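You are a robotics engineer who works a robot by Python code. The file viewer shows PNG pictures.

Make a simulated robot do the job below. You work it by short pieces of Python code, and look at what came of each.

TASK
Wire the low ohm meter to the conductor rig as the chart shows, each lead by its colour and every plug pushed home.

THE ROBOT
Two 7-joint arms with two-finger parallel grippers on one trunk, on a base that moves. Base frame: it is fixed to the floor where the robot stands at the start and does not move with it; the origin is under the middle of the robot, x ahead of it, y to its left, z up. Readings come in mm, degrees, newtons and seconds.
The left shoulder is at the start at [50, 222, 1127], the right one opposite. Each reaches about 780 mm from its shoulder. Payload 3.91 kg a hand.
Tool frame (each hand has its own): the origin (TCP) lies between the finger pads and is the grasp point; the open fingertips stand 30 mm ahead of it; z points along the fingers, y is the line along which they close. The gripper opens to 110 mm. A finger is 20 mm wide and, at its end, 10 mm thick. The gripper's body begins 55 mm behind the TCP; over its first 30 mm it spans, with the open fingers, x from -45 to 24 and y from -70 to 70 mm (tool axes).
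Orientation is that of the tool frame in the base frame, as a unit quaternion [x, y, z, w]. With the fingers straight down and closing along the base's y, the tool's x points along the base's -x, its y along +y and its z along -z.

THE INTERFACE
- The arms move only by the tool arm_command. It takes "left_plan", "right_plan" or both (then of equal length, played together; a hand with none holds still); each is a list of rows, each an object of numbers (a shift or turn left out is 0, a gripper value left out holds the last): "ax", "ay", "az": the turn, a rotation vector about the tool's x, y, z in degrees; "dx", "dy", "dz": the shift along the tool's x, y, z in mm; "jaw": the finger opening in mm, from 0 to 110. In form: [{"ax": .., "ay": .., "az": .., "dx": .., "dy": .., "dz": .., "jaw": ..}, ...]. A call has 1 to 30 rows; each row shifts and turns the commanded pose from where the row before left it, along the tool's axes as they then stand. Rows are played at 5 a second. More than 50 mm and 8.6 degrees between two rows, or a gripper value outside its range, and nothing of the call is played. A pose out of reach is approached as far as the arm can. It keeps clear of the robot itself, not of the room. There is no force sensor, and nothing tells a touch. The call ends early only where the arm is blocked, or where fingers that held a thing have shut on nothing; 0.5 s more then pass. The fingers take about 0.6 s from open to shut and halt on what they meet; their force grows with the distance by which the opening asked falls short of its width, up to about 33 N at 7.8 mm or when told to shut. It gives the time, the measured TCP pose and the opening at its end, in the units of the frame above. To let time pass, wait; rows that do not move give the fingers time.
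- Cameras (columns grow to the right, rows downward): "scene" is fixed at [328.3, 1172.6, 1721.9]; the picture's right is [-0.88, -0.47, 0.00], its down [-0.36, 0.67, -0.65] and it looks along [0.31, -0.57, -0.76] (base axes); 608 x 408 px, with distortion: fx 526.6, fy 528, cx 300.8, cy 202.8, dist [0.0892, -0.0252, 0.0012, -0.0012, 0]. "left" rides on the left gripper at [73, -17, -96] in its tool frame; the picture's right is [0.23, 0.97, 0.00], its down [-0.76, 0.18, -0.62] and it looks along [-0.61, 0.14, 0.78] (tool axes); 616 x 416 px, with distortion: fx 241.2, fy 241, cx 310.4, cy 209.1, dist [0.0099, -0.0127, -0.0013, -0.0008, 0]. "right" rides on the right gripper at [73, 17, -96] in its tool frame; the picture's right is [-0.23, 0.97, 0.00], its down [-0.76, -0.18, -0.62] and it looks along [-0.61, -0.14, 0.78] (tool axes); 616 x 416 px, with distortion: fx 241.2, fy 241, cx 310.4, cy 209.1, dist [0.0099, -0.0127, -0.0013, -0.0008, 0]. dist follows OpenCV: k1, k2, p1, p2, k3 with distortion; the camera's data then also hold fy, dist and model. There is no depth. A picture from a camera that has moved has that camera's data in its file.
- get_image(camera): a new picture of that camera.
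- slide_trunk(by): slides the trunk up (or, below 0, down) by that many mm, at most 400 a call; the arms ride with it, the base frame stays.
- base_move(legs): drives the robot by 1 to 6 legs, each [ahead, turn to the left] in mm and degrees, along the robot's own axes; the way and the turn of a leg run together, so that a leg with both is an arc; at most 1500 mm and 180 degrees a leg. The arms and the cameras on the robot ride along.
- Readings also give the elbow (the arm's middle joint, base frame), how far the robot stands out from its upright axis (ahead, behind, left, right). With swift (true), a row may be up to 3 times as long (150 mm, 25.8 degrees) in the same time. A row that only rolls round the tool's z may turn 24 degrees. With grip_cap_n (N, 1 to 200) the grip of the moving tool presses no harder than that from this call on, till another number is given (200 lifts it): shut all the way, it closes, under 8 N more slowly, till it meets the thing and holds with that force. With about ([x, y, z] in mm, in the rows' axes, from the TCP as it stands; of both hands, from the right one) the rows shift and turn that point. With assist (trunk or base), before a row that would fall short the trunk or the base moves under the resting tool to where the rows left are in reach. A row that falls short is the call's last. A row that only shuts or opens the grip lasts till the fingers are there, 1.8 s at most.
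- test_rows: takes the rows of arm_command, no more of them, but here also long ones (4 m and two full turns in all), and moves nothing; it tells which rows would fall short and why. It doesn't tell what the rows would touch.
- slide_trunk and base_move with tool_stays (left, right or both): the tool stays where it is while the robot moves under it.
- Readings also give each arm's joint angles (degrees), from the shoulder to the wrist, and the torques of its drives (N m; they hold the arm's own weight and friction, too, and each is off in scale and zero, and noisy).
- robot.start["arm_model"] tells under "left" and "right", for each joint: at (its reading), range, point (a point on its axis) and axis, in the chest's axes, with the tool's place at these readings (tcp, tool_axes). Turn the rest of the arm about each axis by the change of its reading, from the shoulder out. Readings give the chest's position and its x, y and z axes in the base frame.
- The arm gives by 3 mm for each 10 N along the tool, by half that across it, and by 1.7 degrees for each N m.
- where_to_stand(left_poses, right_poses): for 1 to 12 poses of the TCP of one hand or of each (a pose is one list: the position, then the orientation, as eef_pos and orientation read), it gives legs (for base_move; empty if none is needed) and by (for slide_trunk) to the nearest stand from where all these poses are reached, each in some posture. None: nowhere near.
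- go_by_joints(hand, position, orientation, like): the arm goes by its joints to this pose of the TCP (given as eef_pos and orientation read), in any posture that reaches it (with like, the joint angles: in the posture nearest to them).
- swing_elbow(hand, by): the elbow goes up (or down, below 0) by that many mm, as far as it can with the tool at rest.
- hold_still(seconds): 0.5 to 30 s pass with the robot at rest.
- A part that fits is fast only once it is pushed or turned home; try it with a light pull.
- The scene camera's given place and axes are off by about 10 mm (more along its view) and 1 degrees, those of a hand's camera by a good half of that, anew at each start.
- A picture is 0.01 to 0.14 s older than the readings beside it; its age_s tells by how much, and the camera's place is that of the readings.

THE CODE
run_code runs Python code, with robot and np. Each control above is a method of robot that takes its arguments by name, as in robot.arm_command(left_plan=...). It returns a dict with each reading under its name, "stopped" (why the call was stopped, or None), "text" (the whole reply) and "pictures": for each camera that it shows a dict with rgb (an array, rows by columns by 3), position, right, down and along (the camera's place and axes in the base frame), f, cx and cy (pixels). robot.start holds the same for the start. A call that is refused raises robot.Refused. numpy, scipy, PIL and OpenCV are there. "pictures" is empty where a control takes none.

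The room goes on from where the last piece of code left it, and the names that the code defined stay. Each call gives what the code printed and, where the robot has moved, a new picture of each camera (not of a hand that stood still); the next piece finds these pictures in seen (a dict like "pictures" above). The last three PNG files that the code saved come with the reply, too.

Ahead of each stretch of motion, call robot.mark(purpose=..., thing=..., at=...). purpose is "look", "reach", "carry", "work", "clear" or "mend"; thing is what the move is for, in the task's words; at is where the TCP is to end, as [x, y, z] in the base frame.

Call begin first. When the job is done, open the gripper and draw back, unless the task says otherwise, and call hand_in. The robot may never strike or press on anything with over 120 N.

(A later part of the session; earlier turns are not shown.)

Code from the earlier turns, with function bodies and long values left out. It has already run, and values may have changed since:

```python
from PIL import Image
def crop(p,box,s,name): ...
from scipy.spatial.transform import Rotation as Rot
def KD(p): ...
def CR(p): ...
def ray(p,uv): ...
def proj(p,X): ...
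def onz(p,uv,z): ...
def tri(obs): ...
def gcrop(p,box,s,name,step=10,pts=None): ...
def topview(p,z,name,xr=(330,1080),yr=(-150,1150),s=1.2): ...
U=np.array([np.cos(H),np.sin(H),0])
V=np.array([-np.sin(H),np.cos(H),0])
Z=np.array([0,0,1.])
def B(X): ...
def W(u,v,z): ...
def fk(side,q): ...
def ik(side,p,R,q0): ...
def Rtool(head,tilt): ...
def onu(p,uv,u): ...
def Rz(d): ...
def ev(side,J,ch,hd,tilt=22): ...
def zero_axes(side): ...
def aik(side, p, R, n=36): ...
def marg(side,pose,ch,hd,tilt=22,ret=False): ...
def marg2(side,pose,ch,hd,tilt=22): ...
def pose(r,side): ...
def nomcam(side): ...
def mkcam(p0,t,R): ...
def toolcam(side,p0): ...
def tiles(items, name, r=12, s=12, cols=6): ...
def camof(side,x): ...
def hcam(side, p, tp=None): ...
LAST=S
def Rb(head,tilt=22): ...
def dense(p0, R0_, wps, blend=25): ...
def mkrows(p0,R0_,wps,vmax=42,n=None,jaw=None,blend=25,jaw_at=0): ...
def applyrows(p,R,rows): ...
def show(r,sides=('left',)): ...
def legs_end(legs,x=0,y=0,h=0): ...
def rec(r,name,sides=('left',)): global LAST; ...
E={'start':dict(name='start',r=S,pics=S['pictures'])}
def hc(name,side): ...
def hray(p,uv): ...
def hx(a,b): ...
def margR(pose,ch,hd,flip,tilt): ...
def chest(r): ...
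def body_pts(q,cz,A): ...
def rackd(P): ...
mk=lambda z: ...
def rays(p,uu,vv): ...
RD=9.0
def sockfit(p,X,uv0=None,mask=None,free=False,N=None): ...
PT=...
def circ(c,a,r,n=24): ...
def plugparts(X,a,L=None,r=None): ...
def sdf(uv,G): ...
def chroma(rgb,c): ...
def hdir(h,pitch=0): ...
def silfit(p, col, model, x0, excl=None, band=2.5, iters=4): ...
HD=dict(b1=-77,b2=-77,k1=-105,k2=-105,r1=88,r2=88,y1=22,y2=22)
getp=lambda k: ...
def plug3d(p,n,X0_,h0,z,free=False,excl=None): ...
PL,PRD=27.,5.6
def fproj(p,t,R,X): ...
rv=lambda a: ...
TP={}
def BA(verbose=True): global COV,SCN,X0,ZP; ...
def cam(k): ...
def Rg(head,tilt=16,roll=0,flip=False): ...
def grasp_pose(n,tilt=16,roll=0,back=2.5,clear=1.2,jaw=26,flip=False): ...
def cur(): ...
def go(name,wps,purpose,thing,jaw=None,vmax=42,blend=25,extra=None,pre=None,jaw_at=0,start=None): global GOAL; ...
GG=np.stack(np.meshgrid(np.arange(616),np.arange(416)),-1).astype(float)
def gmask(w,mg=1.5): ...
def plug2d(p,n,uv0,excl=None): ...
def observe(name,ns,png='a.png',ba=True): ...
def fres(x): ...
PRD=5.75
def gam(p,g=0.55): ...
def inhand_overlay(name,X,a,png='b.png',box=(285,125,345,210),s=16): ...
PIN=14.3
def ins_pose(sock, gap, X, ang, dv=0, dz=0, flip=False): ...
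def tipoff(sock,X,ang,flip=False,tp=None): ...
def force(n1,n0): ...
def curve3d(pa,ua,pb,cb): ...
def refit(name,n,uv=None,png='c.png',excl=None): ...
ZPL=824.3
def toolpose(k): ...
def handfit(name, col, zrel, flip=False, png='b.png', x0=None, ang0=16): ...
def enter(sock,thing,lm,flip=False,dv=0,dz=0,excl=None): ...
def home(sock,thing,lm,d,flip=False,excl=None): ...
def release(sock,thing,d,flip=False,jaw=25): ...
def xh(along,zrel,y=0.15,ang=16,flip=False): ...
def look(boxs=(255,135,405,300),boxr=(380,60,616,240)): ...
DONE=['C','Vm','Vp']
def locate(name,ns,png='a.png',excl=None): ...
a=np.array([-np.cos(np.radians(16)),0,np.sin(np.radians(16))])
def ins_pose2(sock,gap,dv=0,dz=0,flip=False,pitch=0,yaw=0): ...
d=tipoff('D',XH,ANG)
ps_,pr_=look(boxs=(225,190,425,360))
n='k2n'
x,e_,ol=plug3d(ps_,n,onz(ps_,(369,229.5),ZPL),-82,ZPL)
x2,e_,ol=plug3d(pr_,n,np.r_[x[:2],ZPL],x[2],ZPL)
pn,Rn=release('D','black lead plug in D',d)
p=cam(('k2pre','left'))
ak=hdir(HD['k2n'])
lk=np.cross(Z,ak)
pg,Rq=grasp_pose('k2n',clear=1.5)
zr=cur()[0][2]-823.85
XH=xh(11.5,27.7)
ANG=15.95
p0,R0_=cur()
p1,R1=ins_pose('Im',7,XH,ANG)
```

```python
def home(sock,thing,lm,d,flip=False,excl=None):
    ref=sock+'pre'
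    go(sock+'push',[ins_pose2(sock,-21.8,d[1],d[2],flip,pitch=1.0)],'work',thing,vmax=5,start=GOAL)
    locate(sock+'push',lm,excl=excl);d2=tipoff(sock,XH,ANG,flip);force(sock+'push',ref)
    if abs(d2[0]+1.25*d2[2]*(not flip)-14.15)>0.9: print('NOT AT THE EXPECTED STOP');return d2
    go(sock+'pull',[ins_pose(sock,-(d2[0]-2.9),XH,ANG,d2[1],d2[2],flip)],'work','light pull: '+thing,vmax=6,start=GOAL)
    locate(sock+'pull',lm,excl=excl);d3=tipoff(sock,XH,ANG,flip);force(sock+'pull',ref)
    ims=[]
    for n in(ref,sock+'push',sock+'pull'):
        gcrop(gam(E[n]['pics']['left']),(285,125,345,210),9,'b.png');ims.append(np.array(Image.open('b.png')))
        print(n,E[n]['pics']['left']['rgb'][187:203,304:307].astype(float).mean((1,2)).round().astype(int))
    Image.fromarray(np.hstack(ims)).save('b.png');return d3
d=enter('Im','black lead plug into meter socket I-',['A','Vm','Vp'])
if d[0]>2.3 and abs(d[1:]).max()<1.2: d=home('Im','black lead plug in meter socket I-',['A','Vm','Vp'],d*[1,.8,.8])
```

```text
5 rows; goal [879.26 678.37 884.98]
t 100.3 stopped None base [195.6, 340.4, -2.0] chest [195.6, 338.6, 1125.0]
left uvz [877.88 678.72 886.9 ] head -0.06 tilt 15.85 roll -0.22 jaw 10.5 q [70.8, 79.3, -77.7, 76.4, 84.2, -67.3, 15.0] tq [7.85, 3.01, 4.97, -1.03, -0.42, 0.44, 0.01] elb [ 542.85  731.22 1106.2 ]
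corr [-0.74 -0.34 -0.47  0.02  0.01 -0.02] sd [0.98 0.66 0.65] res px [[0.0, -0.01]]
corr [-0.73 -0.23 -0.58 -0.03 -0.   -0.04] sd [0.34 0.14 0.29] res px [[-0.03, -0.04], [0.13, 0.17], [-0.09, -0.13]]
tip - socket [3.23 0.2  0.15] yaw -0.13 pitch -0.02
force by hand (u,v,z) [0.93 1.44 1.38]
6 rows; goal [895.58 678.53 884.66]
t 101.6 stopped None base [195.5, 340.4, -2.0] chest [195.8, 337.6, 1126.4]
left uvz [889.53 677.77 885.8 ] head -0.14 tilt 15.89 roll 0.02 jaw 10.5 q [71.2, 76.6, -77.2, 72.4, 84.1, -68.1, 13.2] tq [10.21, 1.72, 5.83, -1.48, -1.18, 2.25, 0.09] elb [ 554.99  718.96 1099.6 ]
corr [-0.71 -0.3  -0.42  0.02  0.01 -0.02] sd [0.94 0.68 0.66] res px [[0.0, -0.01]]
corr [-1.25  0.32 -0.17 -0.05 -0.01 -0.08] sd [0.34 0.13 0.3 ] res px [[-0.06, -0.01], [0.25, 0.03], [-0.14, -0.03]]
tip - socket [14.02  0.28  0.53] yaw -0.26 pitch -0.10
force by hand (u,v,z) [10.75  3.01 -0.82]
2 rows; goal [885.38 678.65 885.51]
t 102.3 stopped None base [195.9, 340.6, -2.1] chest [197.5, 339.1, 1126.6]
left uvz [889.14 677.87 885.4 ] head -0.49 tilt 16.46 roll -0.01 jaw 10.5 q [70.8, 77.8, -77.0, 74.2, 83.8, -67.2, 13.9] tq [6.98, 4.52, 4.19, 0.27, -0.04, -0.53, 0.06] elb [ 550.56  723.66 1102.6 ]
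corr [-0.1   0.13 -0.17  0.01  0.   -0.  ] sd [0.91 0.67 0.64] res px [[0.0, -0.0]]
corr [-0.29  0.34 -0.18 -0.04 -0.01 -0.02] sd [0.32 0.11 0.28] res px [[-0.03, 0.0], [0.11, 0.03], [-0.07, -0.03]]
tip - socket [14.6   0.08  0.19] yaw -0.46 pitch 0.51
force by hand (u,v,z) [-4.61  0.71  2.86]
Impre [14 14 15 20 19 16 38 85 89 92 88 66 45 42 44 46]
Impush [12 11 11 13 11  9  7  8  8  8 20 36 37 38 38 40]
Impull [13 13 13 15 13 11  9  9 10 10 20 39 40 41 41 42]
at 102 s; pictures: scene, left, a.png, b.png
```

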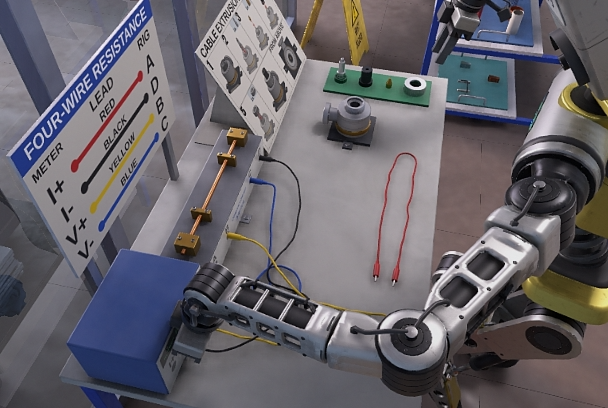

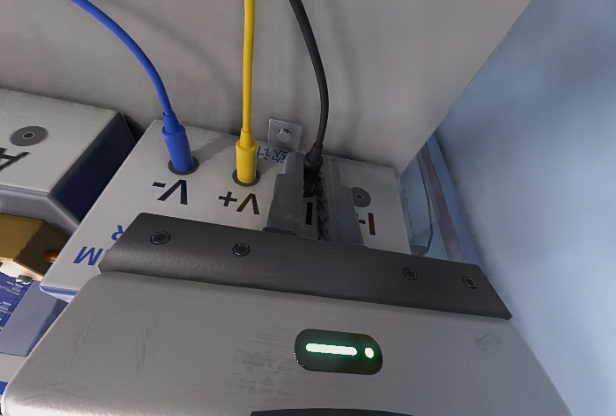

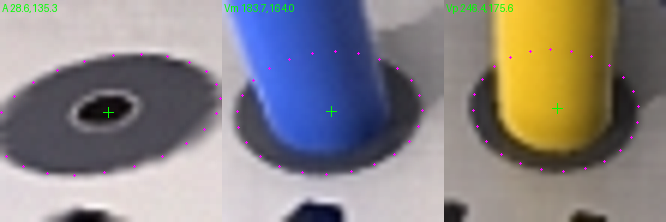

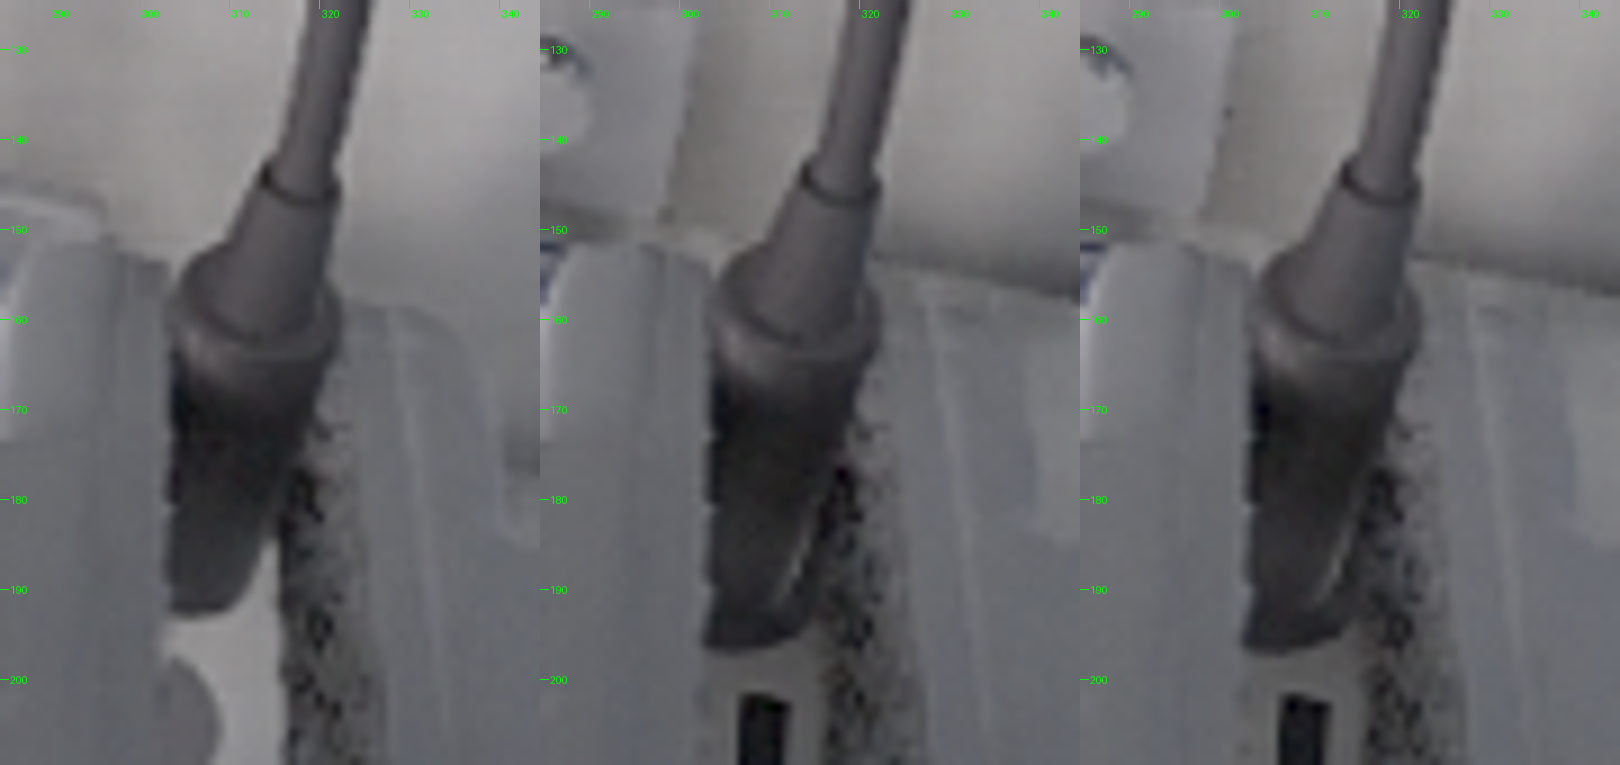

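```python
DONE.append('Im');dIm=d
cz=np.array(LAST['chest position']);A=chest(LAST)[1]
def posture(p,R,ez=(-20,-70)):
    r=aik('left',A.T@(p-cz),A.T@R,180)
    if r is None: return 'unreachable'
    Q,El,m=r;ok=(Q[:,1]<90)&(Q[:,1]>-23)&(Q[:,2]<0)&(Q[:,0]>0)
    return [Q[np.argmin(np.where(ok,abs(El[:,2]-z),999))].round().tolist() for z in ez]
for tl in (20,24):
    for n in('r1','r2'): print(tl,n,B(PT[n]),HD[n],posture(*grasp_pose(n,tilt=tl,flip=True)))
    p,R=grasp_pose('r2',tilt=tl,flip=True);print('  up',posture(p+Z*18,R))
    for s,ro in (('A',0),('Ip',0),('Ip',8),('Ip',15),('Ip',-8)):
        R=Rg(0,tl,ro,True);print(tl,s,ro,posture(PT[s]-U*10-30*R[:,2],R))
```

```text
20 r1 [602.55 421.49 824.54] 86.80977623304098 [[87.0, 49.0, -111.0, 135.0, 76.0, -95.0, 12.0], [70.0, 51.0, -93.0, 135.0, 71.0, -106.0, 9.0]]
20 r2 [563.51 423.93 824.52] 86.79988287186198 [[87.0, 47.0, -114.0, 141.0, 75.0, -95.0, 21.0], [71.0, 50.0, -97.0, 141.0, 71.0, -106.0, 18.0]]
  up [[86.0, 48.0, -107.0, 143.0, 78.0, -99.0, 20.0], [72.0, 50.0, -93.0, 143.0, 75.0, -108.0, 18.0]]
20 A 0 [[84.0, 66.0, -93.0, 90.0, 73.0, -67.0, -134.0], [59.0, 63.0, -59.0, 90.0, 63.0, -77.0, -139.0]]
20 Ip 0 [[68.0, 80.0, -75.0, 70.0, 86.0, -62.0, -173.0], [34.0, 73.0, -27.0, 70.0, 72.0, -72.0, -175.0]]
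20 Ip 8 [[73.0, 79.0, -81.0, 74.0, 76.0, -63.0, -166.0], [35.0, 73.0, -30.0, 74.0, 64.0, -74.0, -170.0]]
20 Ip 15 [[72.0, 78.0, -81.0, 78.0, 67.0, -66.0, -160.0], [38.0, 73.0, -35.0, 78.0, 56.0, -75.0, -165.0]]
20 Ip -8 [[70.0, 80.0, -78.0, 64.0, 99.0, -61.0, 179.0], [34.0, 73.0, -26.0, 64.0, 82.0, -72.0, 179.0]]
24 r1 [602.55 421.49 824.54] 86.80977623304098 [[87.0, 45.0, -112.0, 133.0, 78.0, -98.0, 14.0], [72.0, 48.0, -95.0, 133.0, 73.0, -108.0, 11.0]]
24 r2 [563.51 423.93 824.52] 86.79988287186198 [[87.0, 43.0, -114.0, 139.0, 78.0, -97.0, 23.0], [72.0, 46.0, -99.0, 139.0, 73.0, -108.0, 20.0]]
  up [[86.0, 44.0, -109.0, 141.0, 81.0, -101.0, 23.0], [73.0, 46.0, -96.0, 141.0, 77.0, -111.0, 21.0]]
24 A 0 [[82.0, 67.0, -92.0, 94.0, 68.0, -64.0, -130.0], [57.0, 65.0, -60.0, 94.0, 60.0, -73.0, -135.0]]
24 Ip 0 [[64.0, 83.0, -73.0, 74.0, 86.0, -57.0, -171.0], [24.0, 75.0, -19.0, 74.0, 72.0, -67.0, -173.0]]
24 Ip 8 [[63.0, 82.0, -73.0, 78.0, 74.0, -59.0, -163.0], [26.0, 75.0, -24.0, 78.0, 63.0, -69.0, -168.0]]
24 Ip 15 [[72.0, 81.0, -83.0, 81.0, 65.0, -61.0, -157.0], [28.0, 74.0, -26.0, 81.0, 55.0, -71.0, -164.0]]
24 Ip -8 [[66.0, 83.0, -76.0, 68.0, 99.0, -56.0, -179.0], [24.0, 75.0, -18.0, 68.0, 82.0, -67.0, -179.0]]
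at 102 s; pictures: none, as the robot has not moved
```

```python
TL=21
pg,Rq=grasp_pose('r2',tilt=TL,flip=True,clear=1.0)
pc,Rc_=GOAL
wp=[(pc+Z*30-U*10,Rc_),(W(770,520,925),Rot.from_matrix([Rc_,Rq]).mean().as_matrix()),(pg+Z*42+U*45,Rq),(pg+Z*15,Rq)]
XF=xh(12.5,27.8,ang=TL,flip=True)
pa,Ra=ins_pose('A',40,XF,TL,flip=True)
wp2=[(pg,Rq),(pg+Z*25+U*8,Rq),(W(680,440,945),Rg(62,TL,0,True)),(pa+Z*15-U*25,Ra),(pa+U*55,Ra)]
rows=mkrows(pc,Rc_,wp,n=14,blend=22)+mkrows(*wp[-1],wp2[:1],n=1)+mkrows(pg,Rq,wp2[1:],n=14,blend=20)
print(robot.test_rows(left_plan=rows)['text'])
```

```text
every row is in reach
at 102 s; pictures: scene
```

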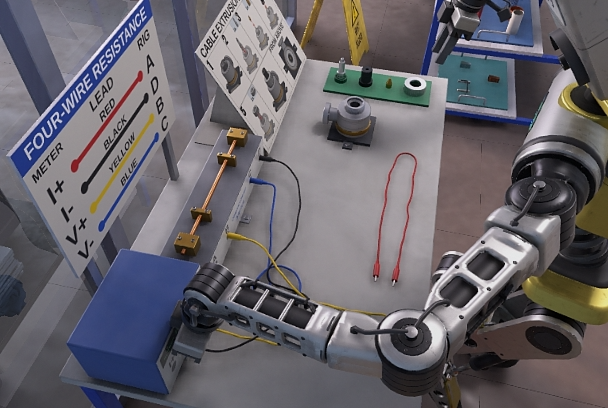

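```python
pn,Rn=release('Im','black lead plug in I-',dIm)
wp=[(pn+Z*32-U*10,Rn),(W(770,520,945),wp[1][1]),(pg+Z*45+U*45,Rq),(pg+Z*15,Rq)]
e=go('r2pre',wp,'reach','red lead plug',start=(pn,Rn),blend=22,vmax=44)
refit('r2pre','r2')
```

```text
t 102.9 stopped None base [195.5, 340.5, -2.0] chest [196.1, 337.8, 1126.8]
left uvz [887.92 678.72 886.8 ] head 0.19 tilt 16.11 roll -0.18 jaw 24.5 q [71.0, 77.3, -76.9, 73.3, 84.0, -67.9, 13.8] tq [7.79, 2.33, 4.15, 0.25, -0.11, 0.11, 0.05] elb [ 553.02  724.35 1104.  ]
17 rows; goal [562.77 410.7  866.49]
t 106.8 stopped None base [195.6, 340.5, -2.0] chest [195.4, 336.8, 1127.7]
left uvz [562.07 411.55 868.8 ] head -93.32 tilt -20.94 roll 0.18 jaw 24.5 q [81.5, 48.4, -104.1, 142.4, 77.2, -102.0, 20.2] tq [6.91, 0.81, 3.27, 1.72, 0.19, -0.19, -0.01] elb [ 651.6   612.01 1089.8 ]
r2 [563.   424.67 824.3 ] moved [-0.51  0.75 -0.22] head 86.1 rms 6.2
plug in tool [-2.93  0.62 45.19] tcp [561.48 411.34 867.55]
at 107 s; pictures: scene, left, c.png
```

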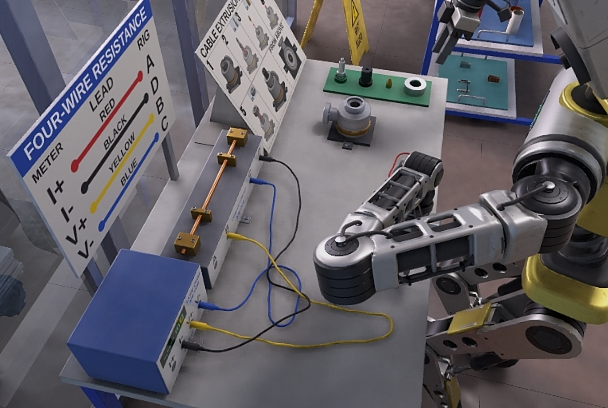

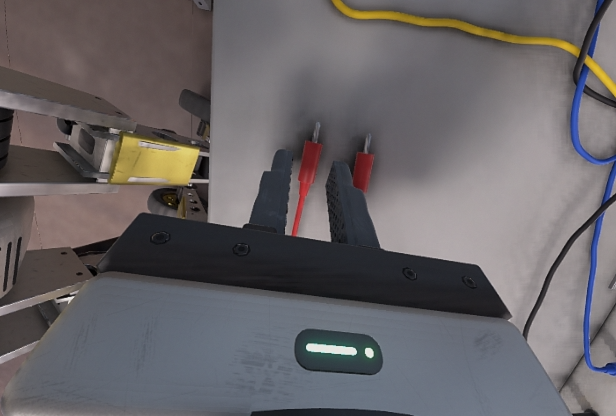

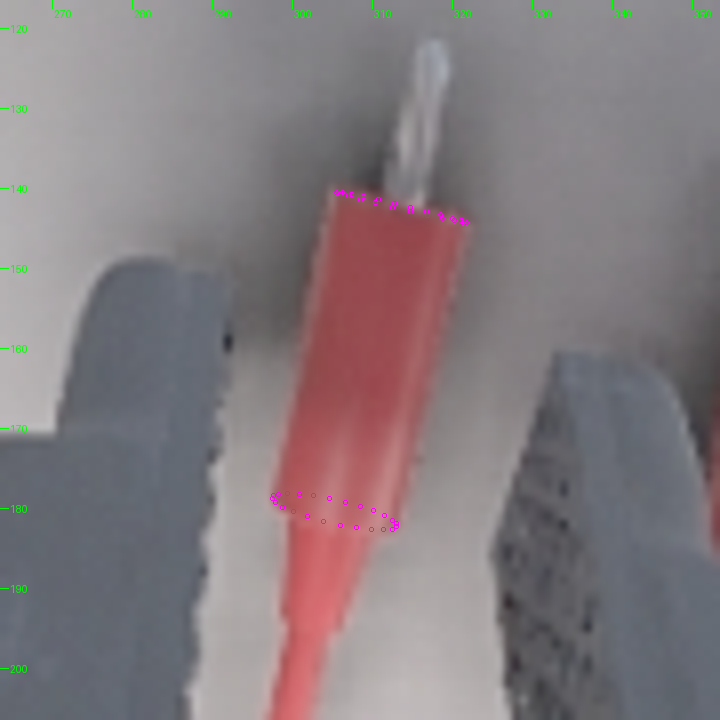

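```python
pg,Rq=grasp_pose('r2',tilt=TL,flip=True,clear=0.9)
e=go('r2grip',[(pg,Rq)],'reach','red lead plug',vmax=12,extra=[{},{'jaw':0}])
zr=cur()[0][2]-823.75;print(B(cur()[0]),zr)
def flipfit(name,zrel,png='b.png'):
    p=E[name]['pics']['left'];tc=toolcam('left',p);w=E[name]['r']['left_gripper_width']
    m=sdf(proj(tc,[[x*hx_,-(w/2+y),z] for x in(-1,1) for y,z,hx_ in((0,30,9.5),(12,30,9.5),(17,-55,12),(0,-55,11.5))]),GG)>1.0
    a_=p['rgb'].astype(float);q=dict(tc);q['rgb']=a_/(a_.sum(2,keepdims=True)+25)*300
    af=np.array([np.cos(np.radians(ANG)),0,np.sin(np.radians(ANG))])
    x,e_=silfit(q,'r',lambda x:[proj(tc,v) for v in plugparts(xh(x[0],zrel,x[1],ANG,True),af)],[13,0.1],excl=m)
    X=xh(x[0],zrel,x[1],ANG,True);print('in hand',x,round(e_,1))
    gcrop(gam(p),(285,115,345,215),12,png,pts=proj(tc,np.r_[circ(X+af*PL/2,af,PRD),circ(X-af*PL/2,af,PRD),[X+af*(PL/2+t) for t in(0,5,10,PIN)]]));return X
ANG=float(np.degrees(np.arcsin(cur()[1][2,0])));print(ANG)
XH=flipfit('r2grip',zr)
```

```text
4 rows; goal [562.11 411.45 851.39]
t 108.1 stopped None base [195.6, 340.5, -2.0] chest [195.5, 336.8, 1127.7]
left uvz [563.57 412.91 851.2 ] head -93.81 tilt -20.86 roll 0.16 jaw 10.2 q [79.3, 48.2, -105.9, 140.8, 73.4, -100.7, 19.0] tq [7.12, 0.29, 2.88, 2.07, 0.05, -0.27, 0.0] elb [ 650.46  612.   1081.9 ]
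[563.52 411.56 850.43] 26.675442628411133
20.88411765252273
in hand [12.17  0.27] 13.8
at 108 s; pictures: scene, left, b.png
```

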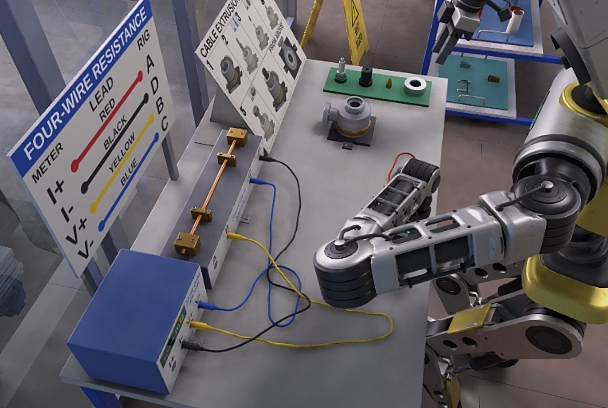

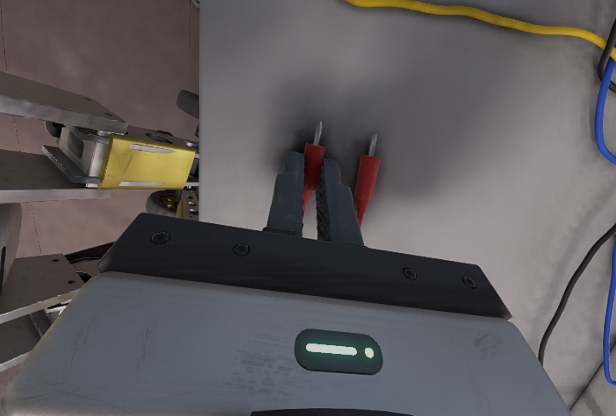

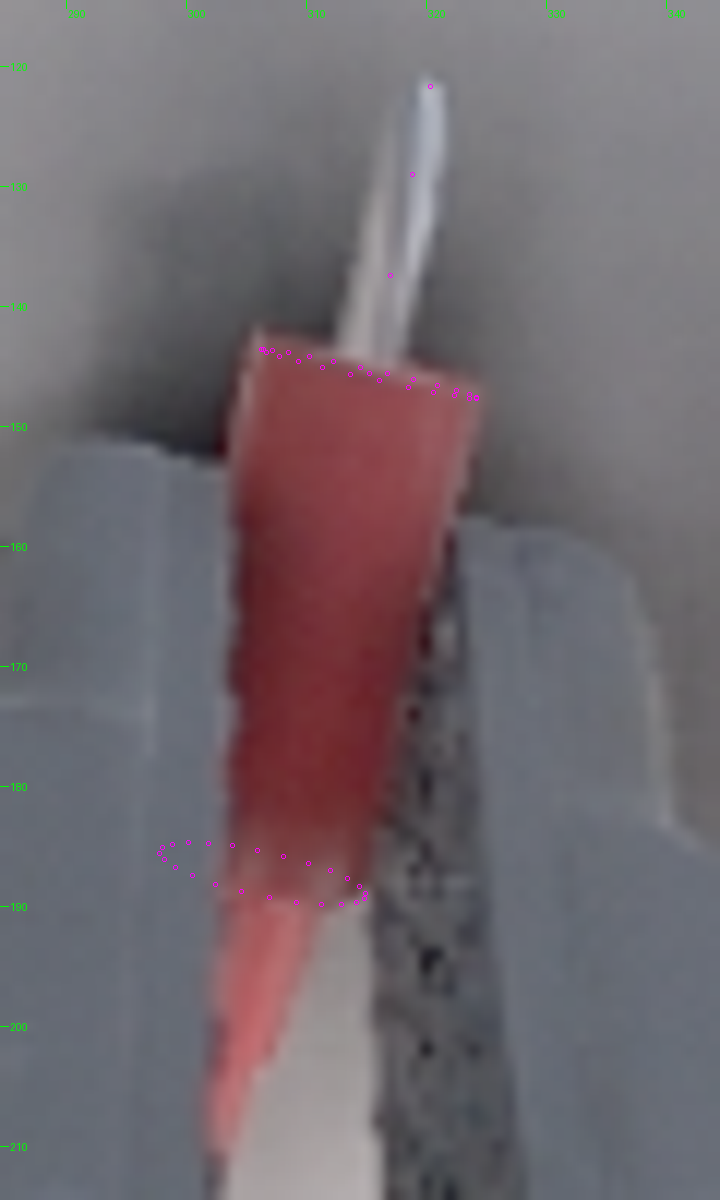

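```python
XH=xh(12.5,27.0,0.15,ANG,True)
p0,R0_=cur();p1,R1=ins_pose('A',35,XH,ANG,flip=True)
e=go('Apre',[(p0+Z*24+U*8,R0_),(p0+Z*70+U*50,Rg(80,TL,0,True)),(W(700,460,960),Rg(48,TL,0,True)),(p1+Z*22-U*22,Rg(3,TL,0,True)),(p1,R1)],'carry','red lead plug to rig socket A',vmax=38,blend=18)
flipfit('Apre',27.0)
```

```text
17 rows; goal [838.46 508.52 884.49]
t 112.1 stopped None base [195.6, 340.5, -2.0] chest [195.6, 337.3, 1126.3]
left uvz [837.21 507.61 884.6 ] head -180.24 tilt -21.06 roll -0.18 jaw 10.1 q [90.8, 73.1, -103.0, 105.6, 69.2, -65.4, -124.6] tq [7.71, 0.56, 4.57, 0.14, -0.21, 0.2, -0.01] elb [ 573.55  712.12 1126.  ]
in hand [12.15  0.07] 12.3
at 112 s; pictures: scene, left, b.png
```

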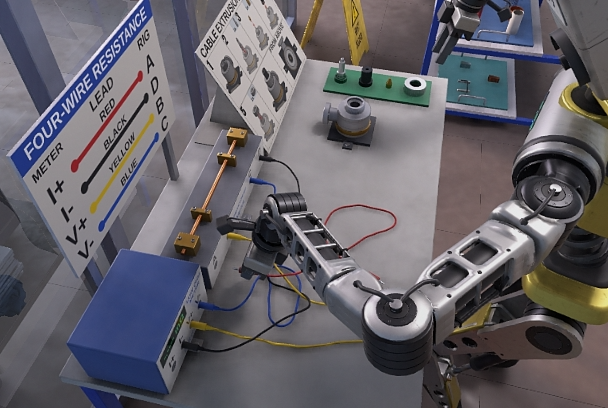

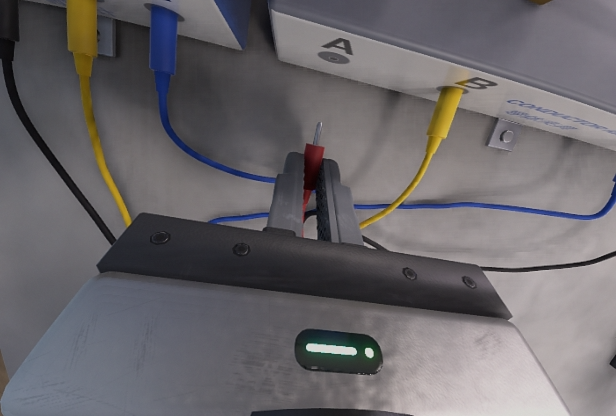

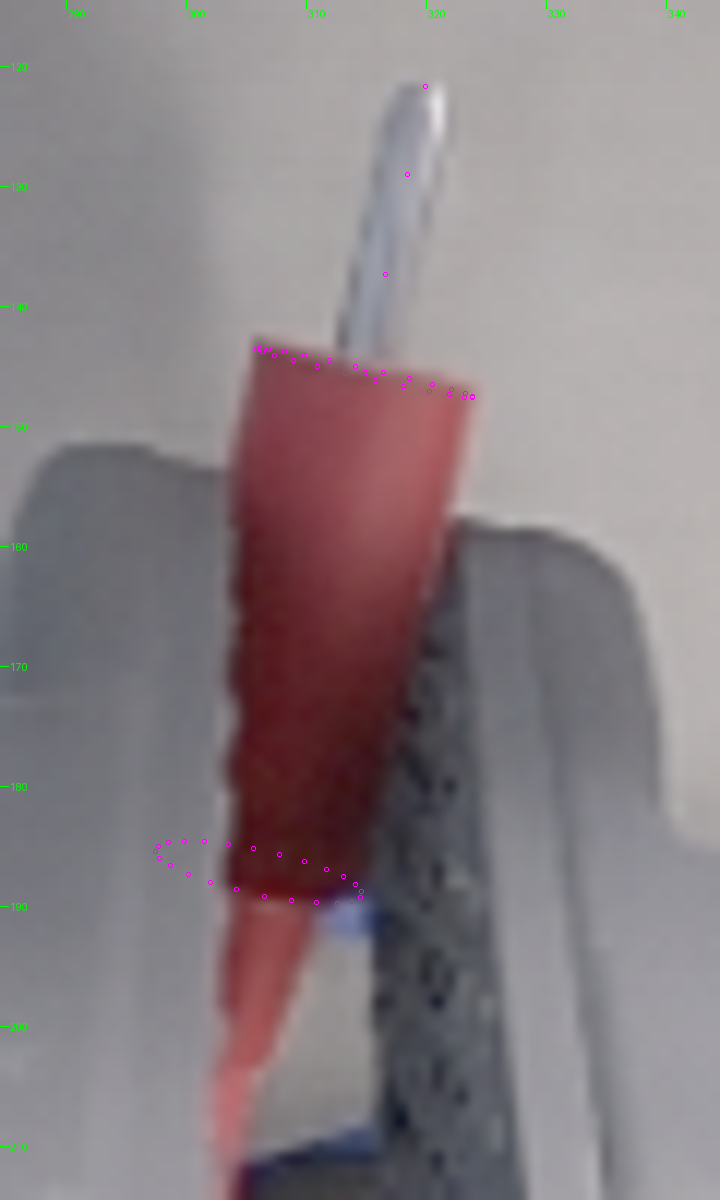

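```python
for c_,s_ in (('y','B'),('b','Vm'),('y','Vp'),('k','Im'),('b','C'),('k','D'),('r','A')):
    PT[c_+s_]=PT[s_]-U*13.6-Z*0.15;HD[c_+s_]=0
XH=xh(12.35,27.0,-0.15,ANG,True)
locate('Apre',['A','yB','bVm','yVp']);d=tipoff('A',XH,ANG,True)
p=cam(('Apre','left'))
pts=np.vstack([np.r_[circ(PT[s_],U,RD),circ(PT[s_],U,PRD),circ(PT[s_]-U*PL,U,PRD)] for s_ in('B','Vm','Vp','Im')]+[circ(PT['A'],U,RD)])
gcrop(gam(p),(0,0,200,100),9,'b.png',pts=proj(p,pts));gcrop(gam(p),(300,30,520,160),8,'c.png',pts=proj(p,pts))
```

```text
corr [ 1.23  1.5   0.03  0.05  0.01 -0.08] sd [0.13 0.14 0.3 ] res px [[0.02, 0.02], [-0.23, -0.09], [-0.08, 0.08], [0.01, -0.37]]
tip - socket [-34.48   0.14   0.18] yaw -0.20 pitch 0.20
at 112 s; pictures: a.png, b.png, c.png
```

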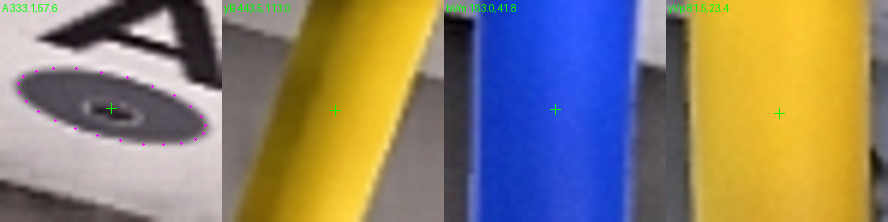

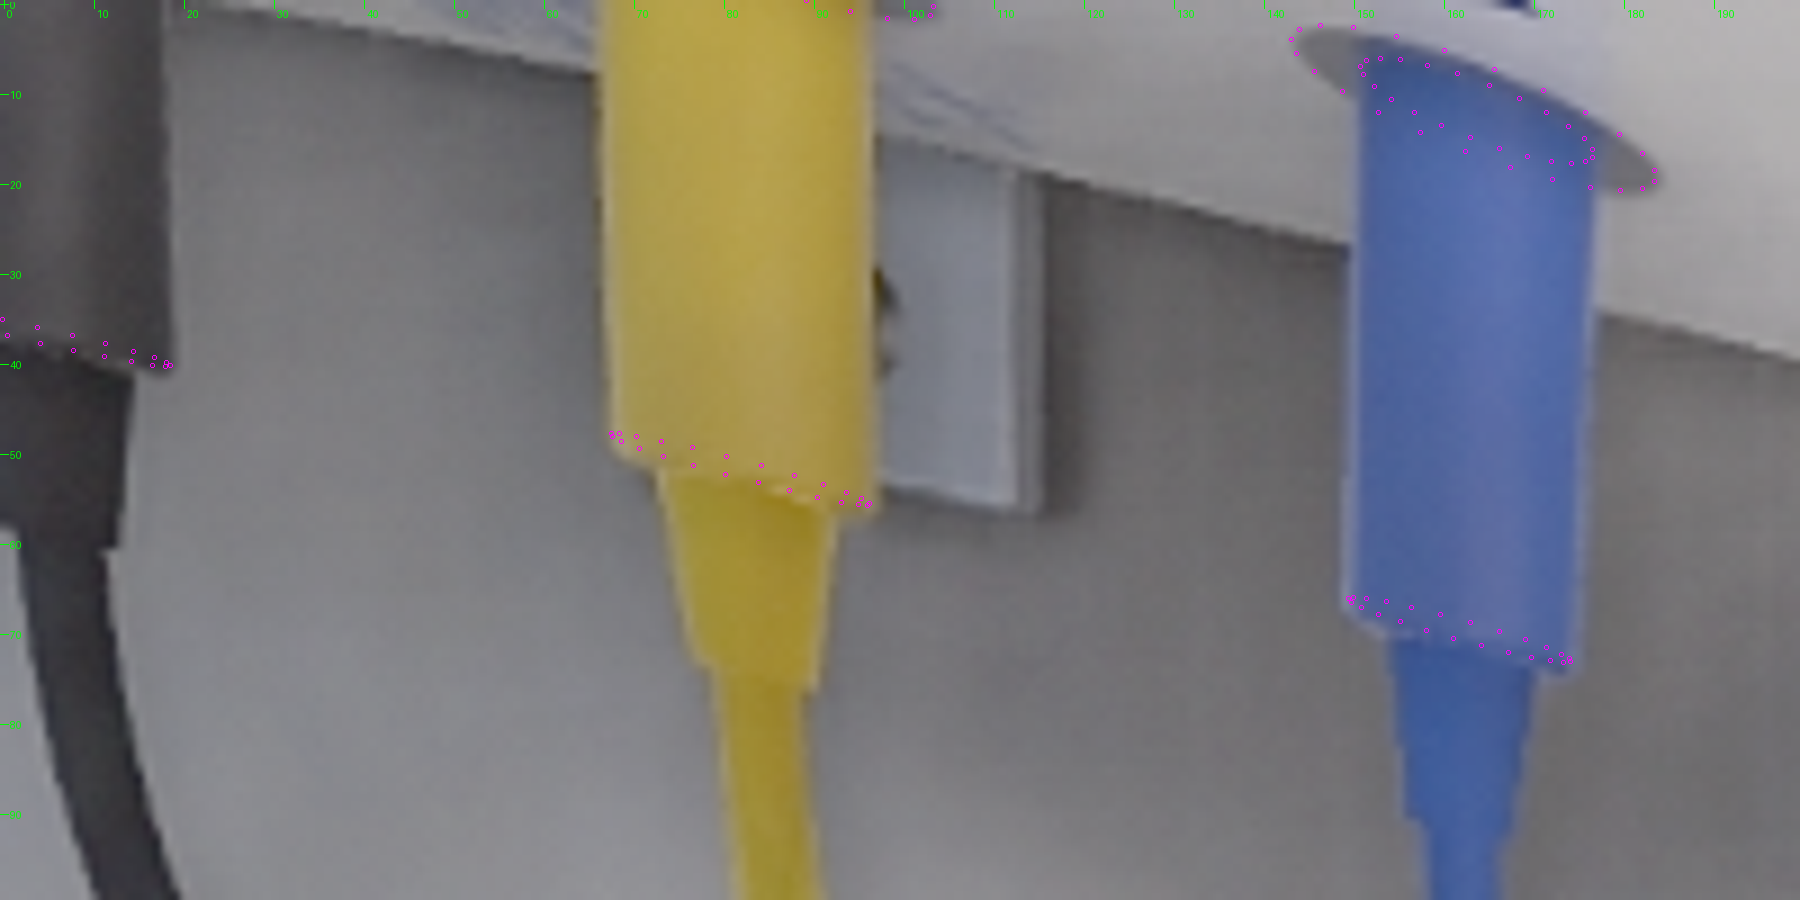

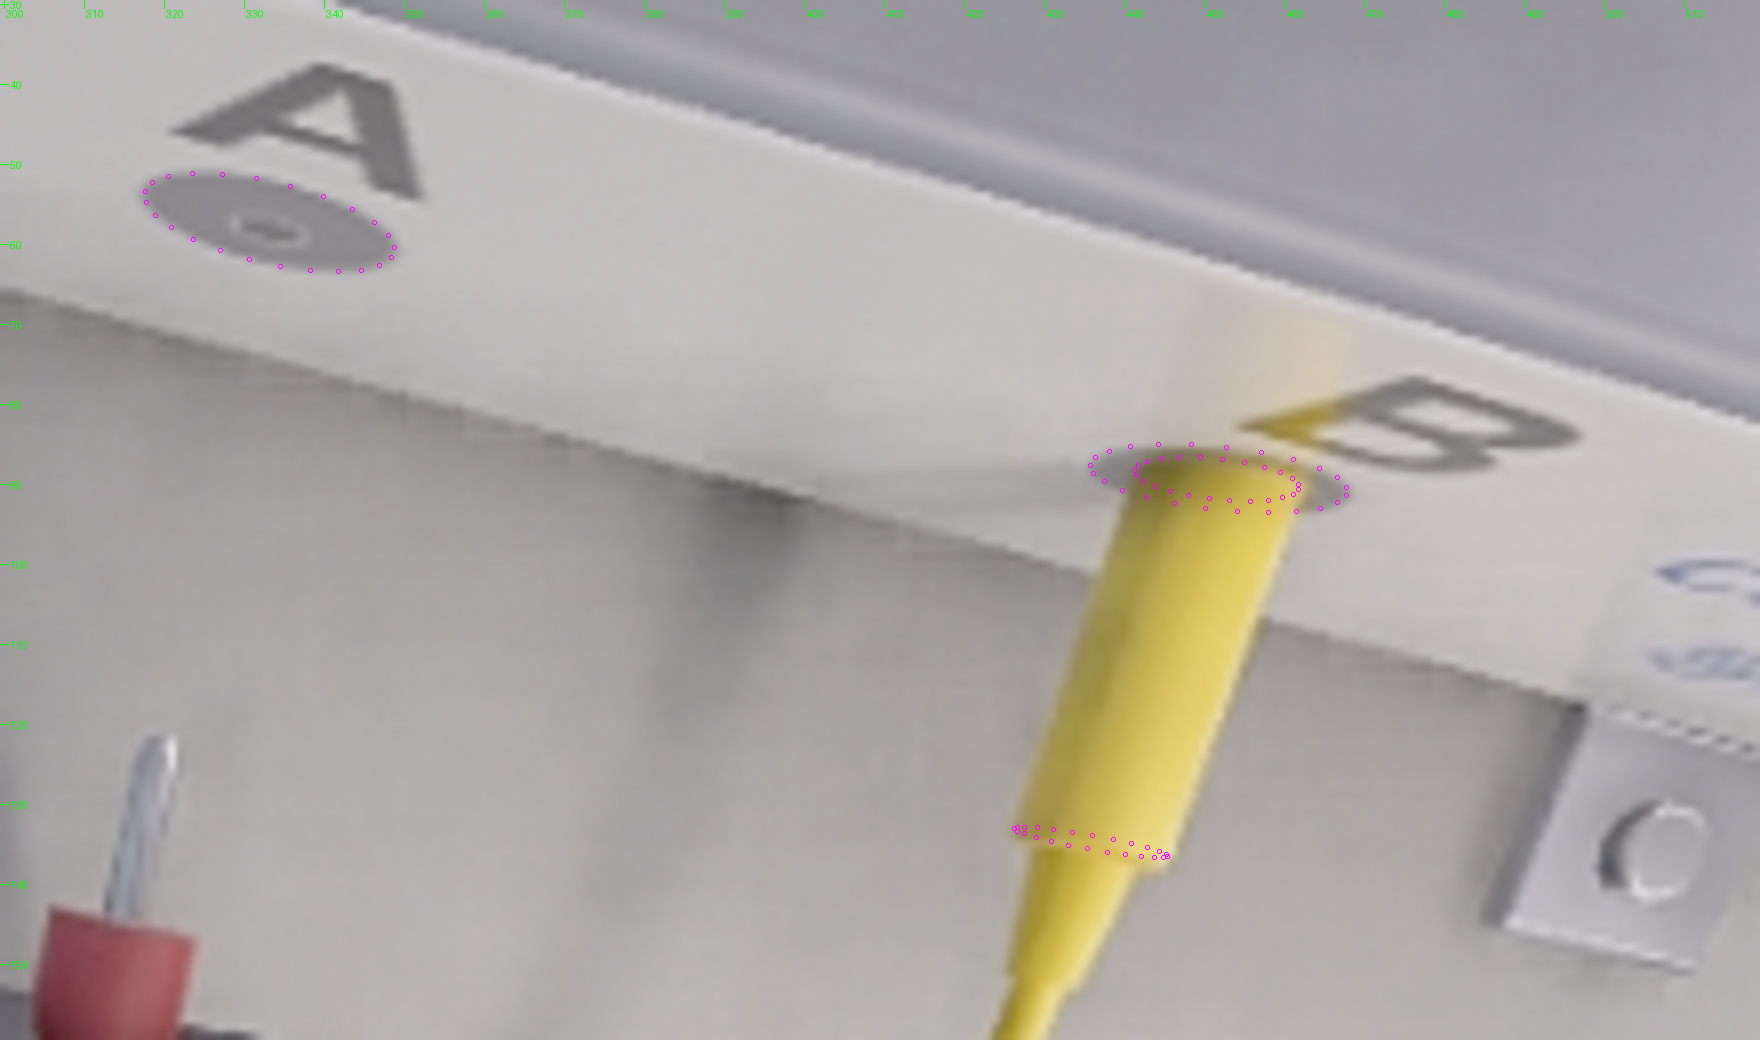

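```python
E['Afar']=E['Apre'];TP[('Afar','left')]=TP[('Apre','left')]
e=go('Apre',[ins_pose('A',3.5,XH,ANG,flip=True)],'carry','red lead plug to rig socket A',vmax=14)
locate('Apre',['A','yB','bVm','yVp']);d=tipoff('A',XH,ANG,True);print(B(toolpose(('Apre','left'))[0]))
gcrop(gam(e['pics']['left']),(285,90,355,160),12,'b.png')
```

```text
4 rows; goal [870.11 508.22 884.49]
t 113.3 stopped None base [195.6, 340.5, -2.0] chest [195.7, 337.3, 1126.3]
left uvz [869.87 507.04 885.3 ] head -180.04 tilt -20.46 roll -0.10 jaw 10.1 q [90.1, 68.5, -101.9, 96.9, 72.4, -64.5, -129.1] tq [8.6, 0.01, 4.71, 0.4, -0.34, 0.2, 0.04] elb [ 590.16  694.11 1121.  ]
corr [-0.37 -2.62  4.14  0.23  0.03  0.05] sd [0.14 0.2  0.56] res px [[0.29, 0.11], [-8.24, -3.18], [-2.88, -3.29], [-0.23, 1.35]]
tip - socket [-5.97 -3.82  3.74] yaw 0.07 pitch -0.40
[868.87 506.63 884.37]
at 113 s; pictures: scene, left, a.png, b.png
```

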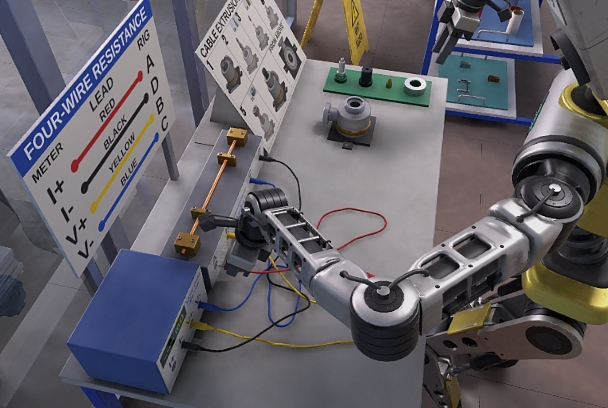

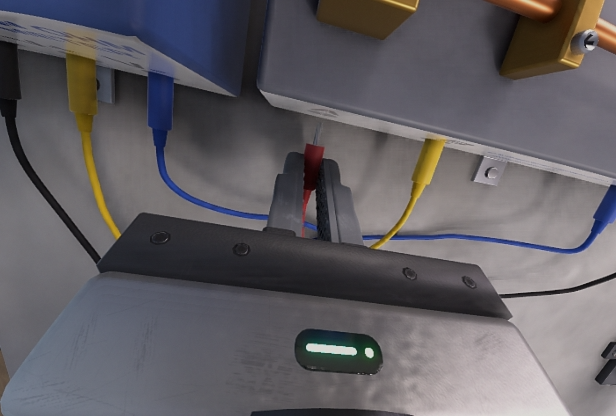

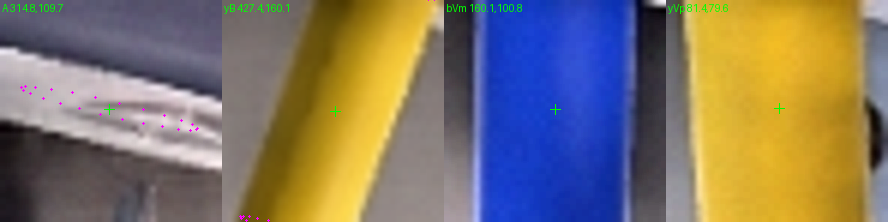

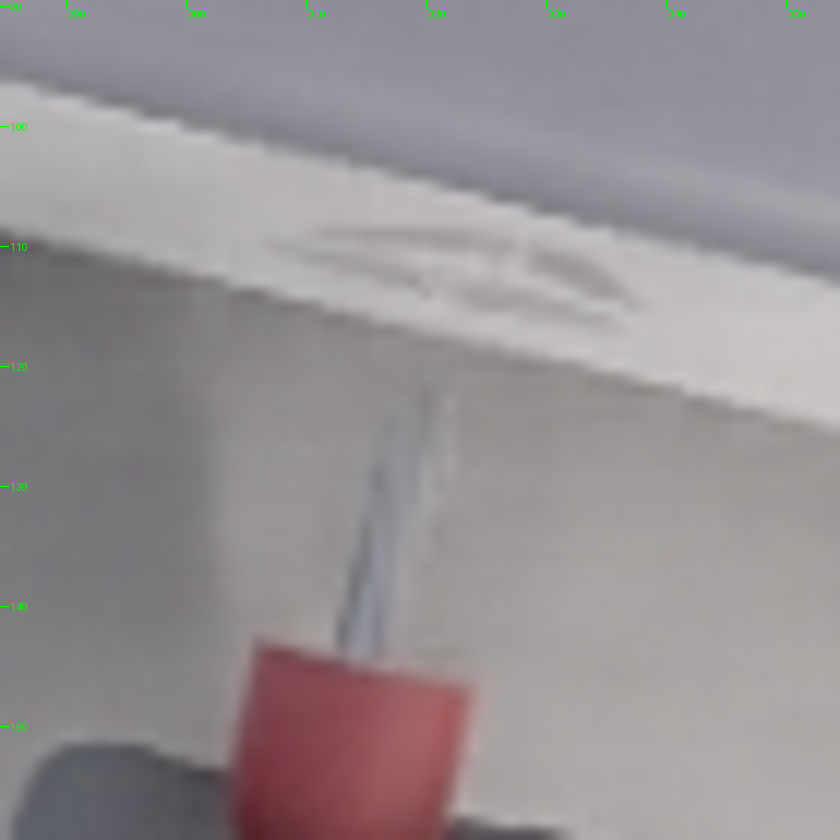

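```python
def rearmask(name):
    TP.pop((name,'left'),None);p=cam((name,'left'));dd=rays(p,GG[...,0],GG[...,1]);P=p['position']+dd*((857.3-p['position'][2])/dd[...,2])[...,None]
    return (P@U)<905
tpf=TP[('Afar','left')];mk_=rearmask('Afar');TP[('Afar','left')]=tpf;p=cam(('Afar','left'))
for n in('yB','bVm','yVp'):
    x,_=plug2d(p,n,None,mk_&gmask(10));new=onz(p,x,PT[n][2]);print(n,B(new-PT[n]));PT[n]=new
locate('Apre',['yB','bVm','yVp'],excl=rearmask('Apre'));d=tipoff('A',XH,ANG,True)
p=cam(('Apre','left'));gcrop(gam(p),(285,90,355,160),12,'b.png',pts=proj(p,circ(PT['A'],U,RD)))
```

```text
yB [-0.36 -0.17  0.  ]
bVm [-0.3  -0.05  0.  ]
yVp [-0.29 -0.    0.  ]
corr [ 0.27  1.66 -0.26  0.01  0.   -0.05] sd [0.2  0.25 0.32] res px [[-0.13, 0.14], [0.0, -0.2], [0.01, 0.0]]
tip - socket [-4.25 -0.02 -0.68] yaw -0.03 pitch -0.43
at 113 s; pictures: a.png, b.png
```

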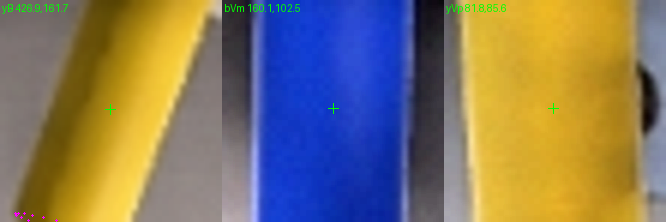

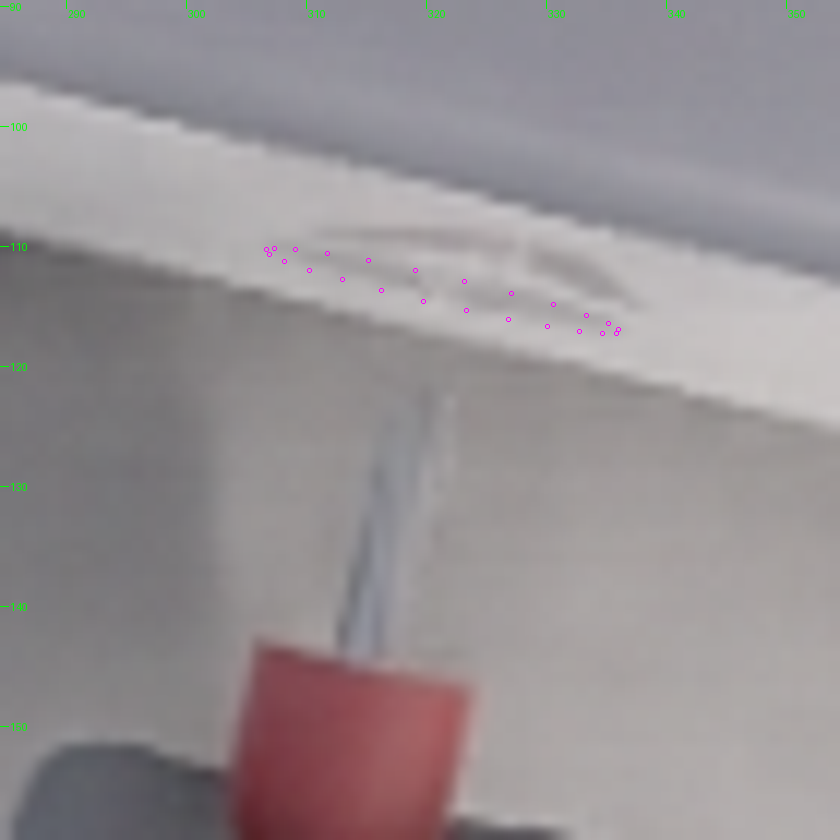

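```python
def rearmask(name):
    TP.pop((name,'left'),None);p=cam((name,'left'));dd=rays(p,GG[...,0],GG[...,1]);P=p['position']+dd*((857.3-p['position'][2])/dd[...,2])[...,None]
    return (P@U)<902
ROLL=0
def fpose(sock,gap,dv=0,dz=0,pitch=0):
    p,R=ins_pose(sock,gap,XH,ANG,dv,dz,True);c=p+R@XH+U*PL/2
    Q=Rot.from_rotvec(np.radians(-pitch*V)).as_matrix()@Rot.from_rotvec(np.radians(ROLL*U)).as_matrix();return c+Q@(p-c),Q@R
def fcheck(name,sock,lm):
    locate(name,lm,excl=rearmask(name));d=tipoff(sock,XH,ANG,True);force(name,sock+'pre');flipfit(name,27.0);return d
LM=['yB','bVm','yVp']
go('Ain',[fpose('A',1.8),fpose('A',-5,pitch=.2)],'work','red lead plug into rig socket A',vmax=4,blend=1)
d=fcheck('Ain','A',LM)
```

```text
4 rows; goal [878.52 508.22 884.4 ]
t 114.5 stopped None base [195.5, 340.5, -2.0] chest [196.5, 337.9, 1126.7]
left uvz [876.47 507.34 886.5 ] head -179.85 tilt -21.00 roll 0.24 jaw 10.1 q [91.0, 67.6, -103.3, 95.0, 73.1, -63.2, -129.8] tq [9.48, -0.31, 4.89, -0.03, -0.57, 0.63, 0.03] elb [ 594.83  689.13 1123.2 ]
corr [ 0.87  1.49 -0.24  0.02  0.   -0.08] sd [0.21 0.25 0.33] res px [[-0.15, 0.19], [0.13, -0.21], [-0.07, -0.06]]
tip - socket [4.43 0.24 0.29] yaw 0.04 pitch 0.05
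force by hand (u,v,z) [ 2.64 -0.7  -0.78]
in hand [12.15  0.03] 10.8
at 114 s; pictures: scene, left, a.png, b.png
```

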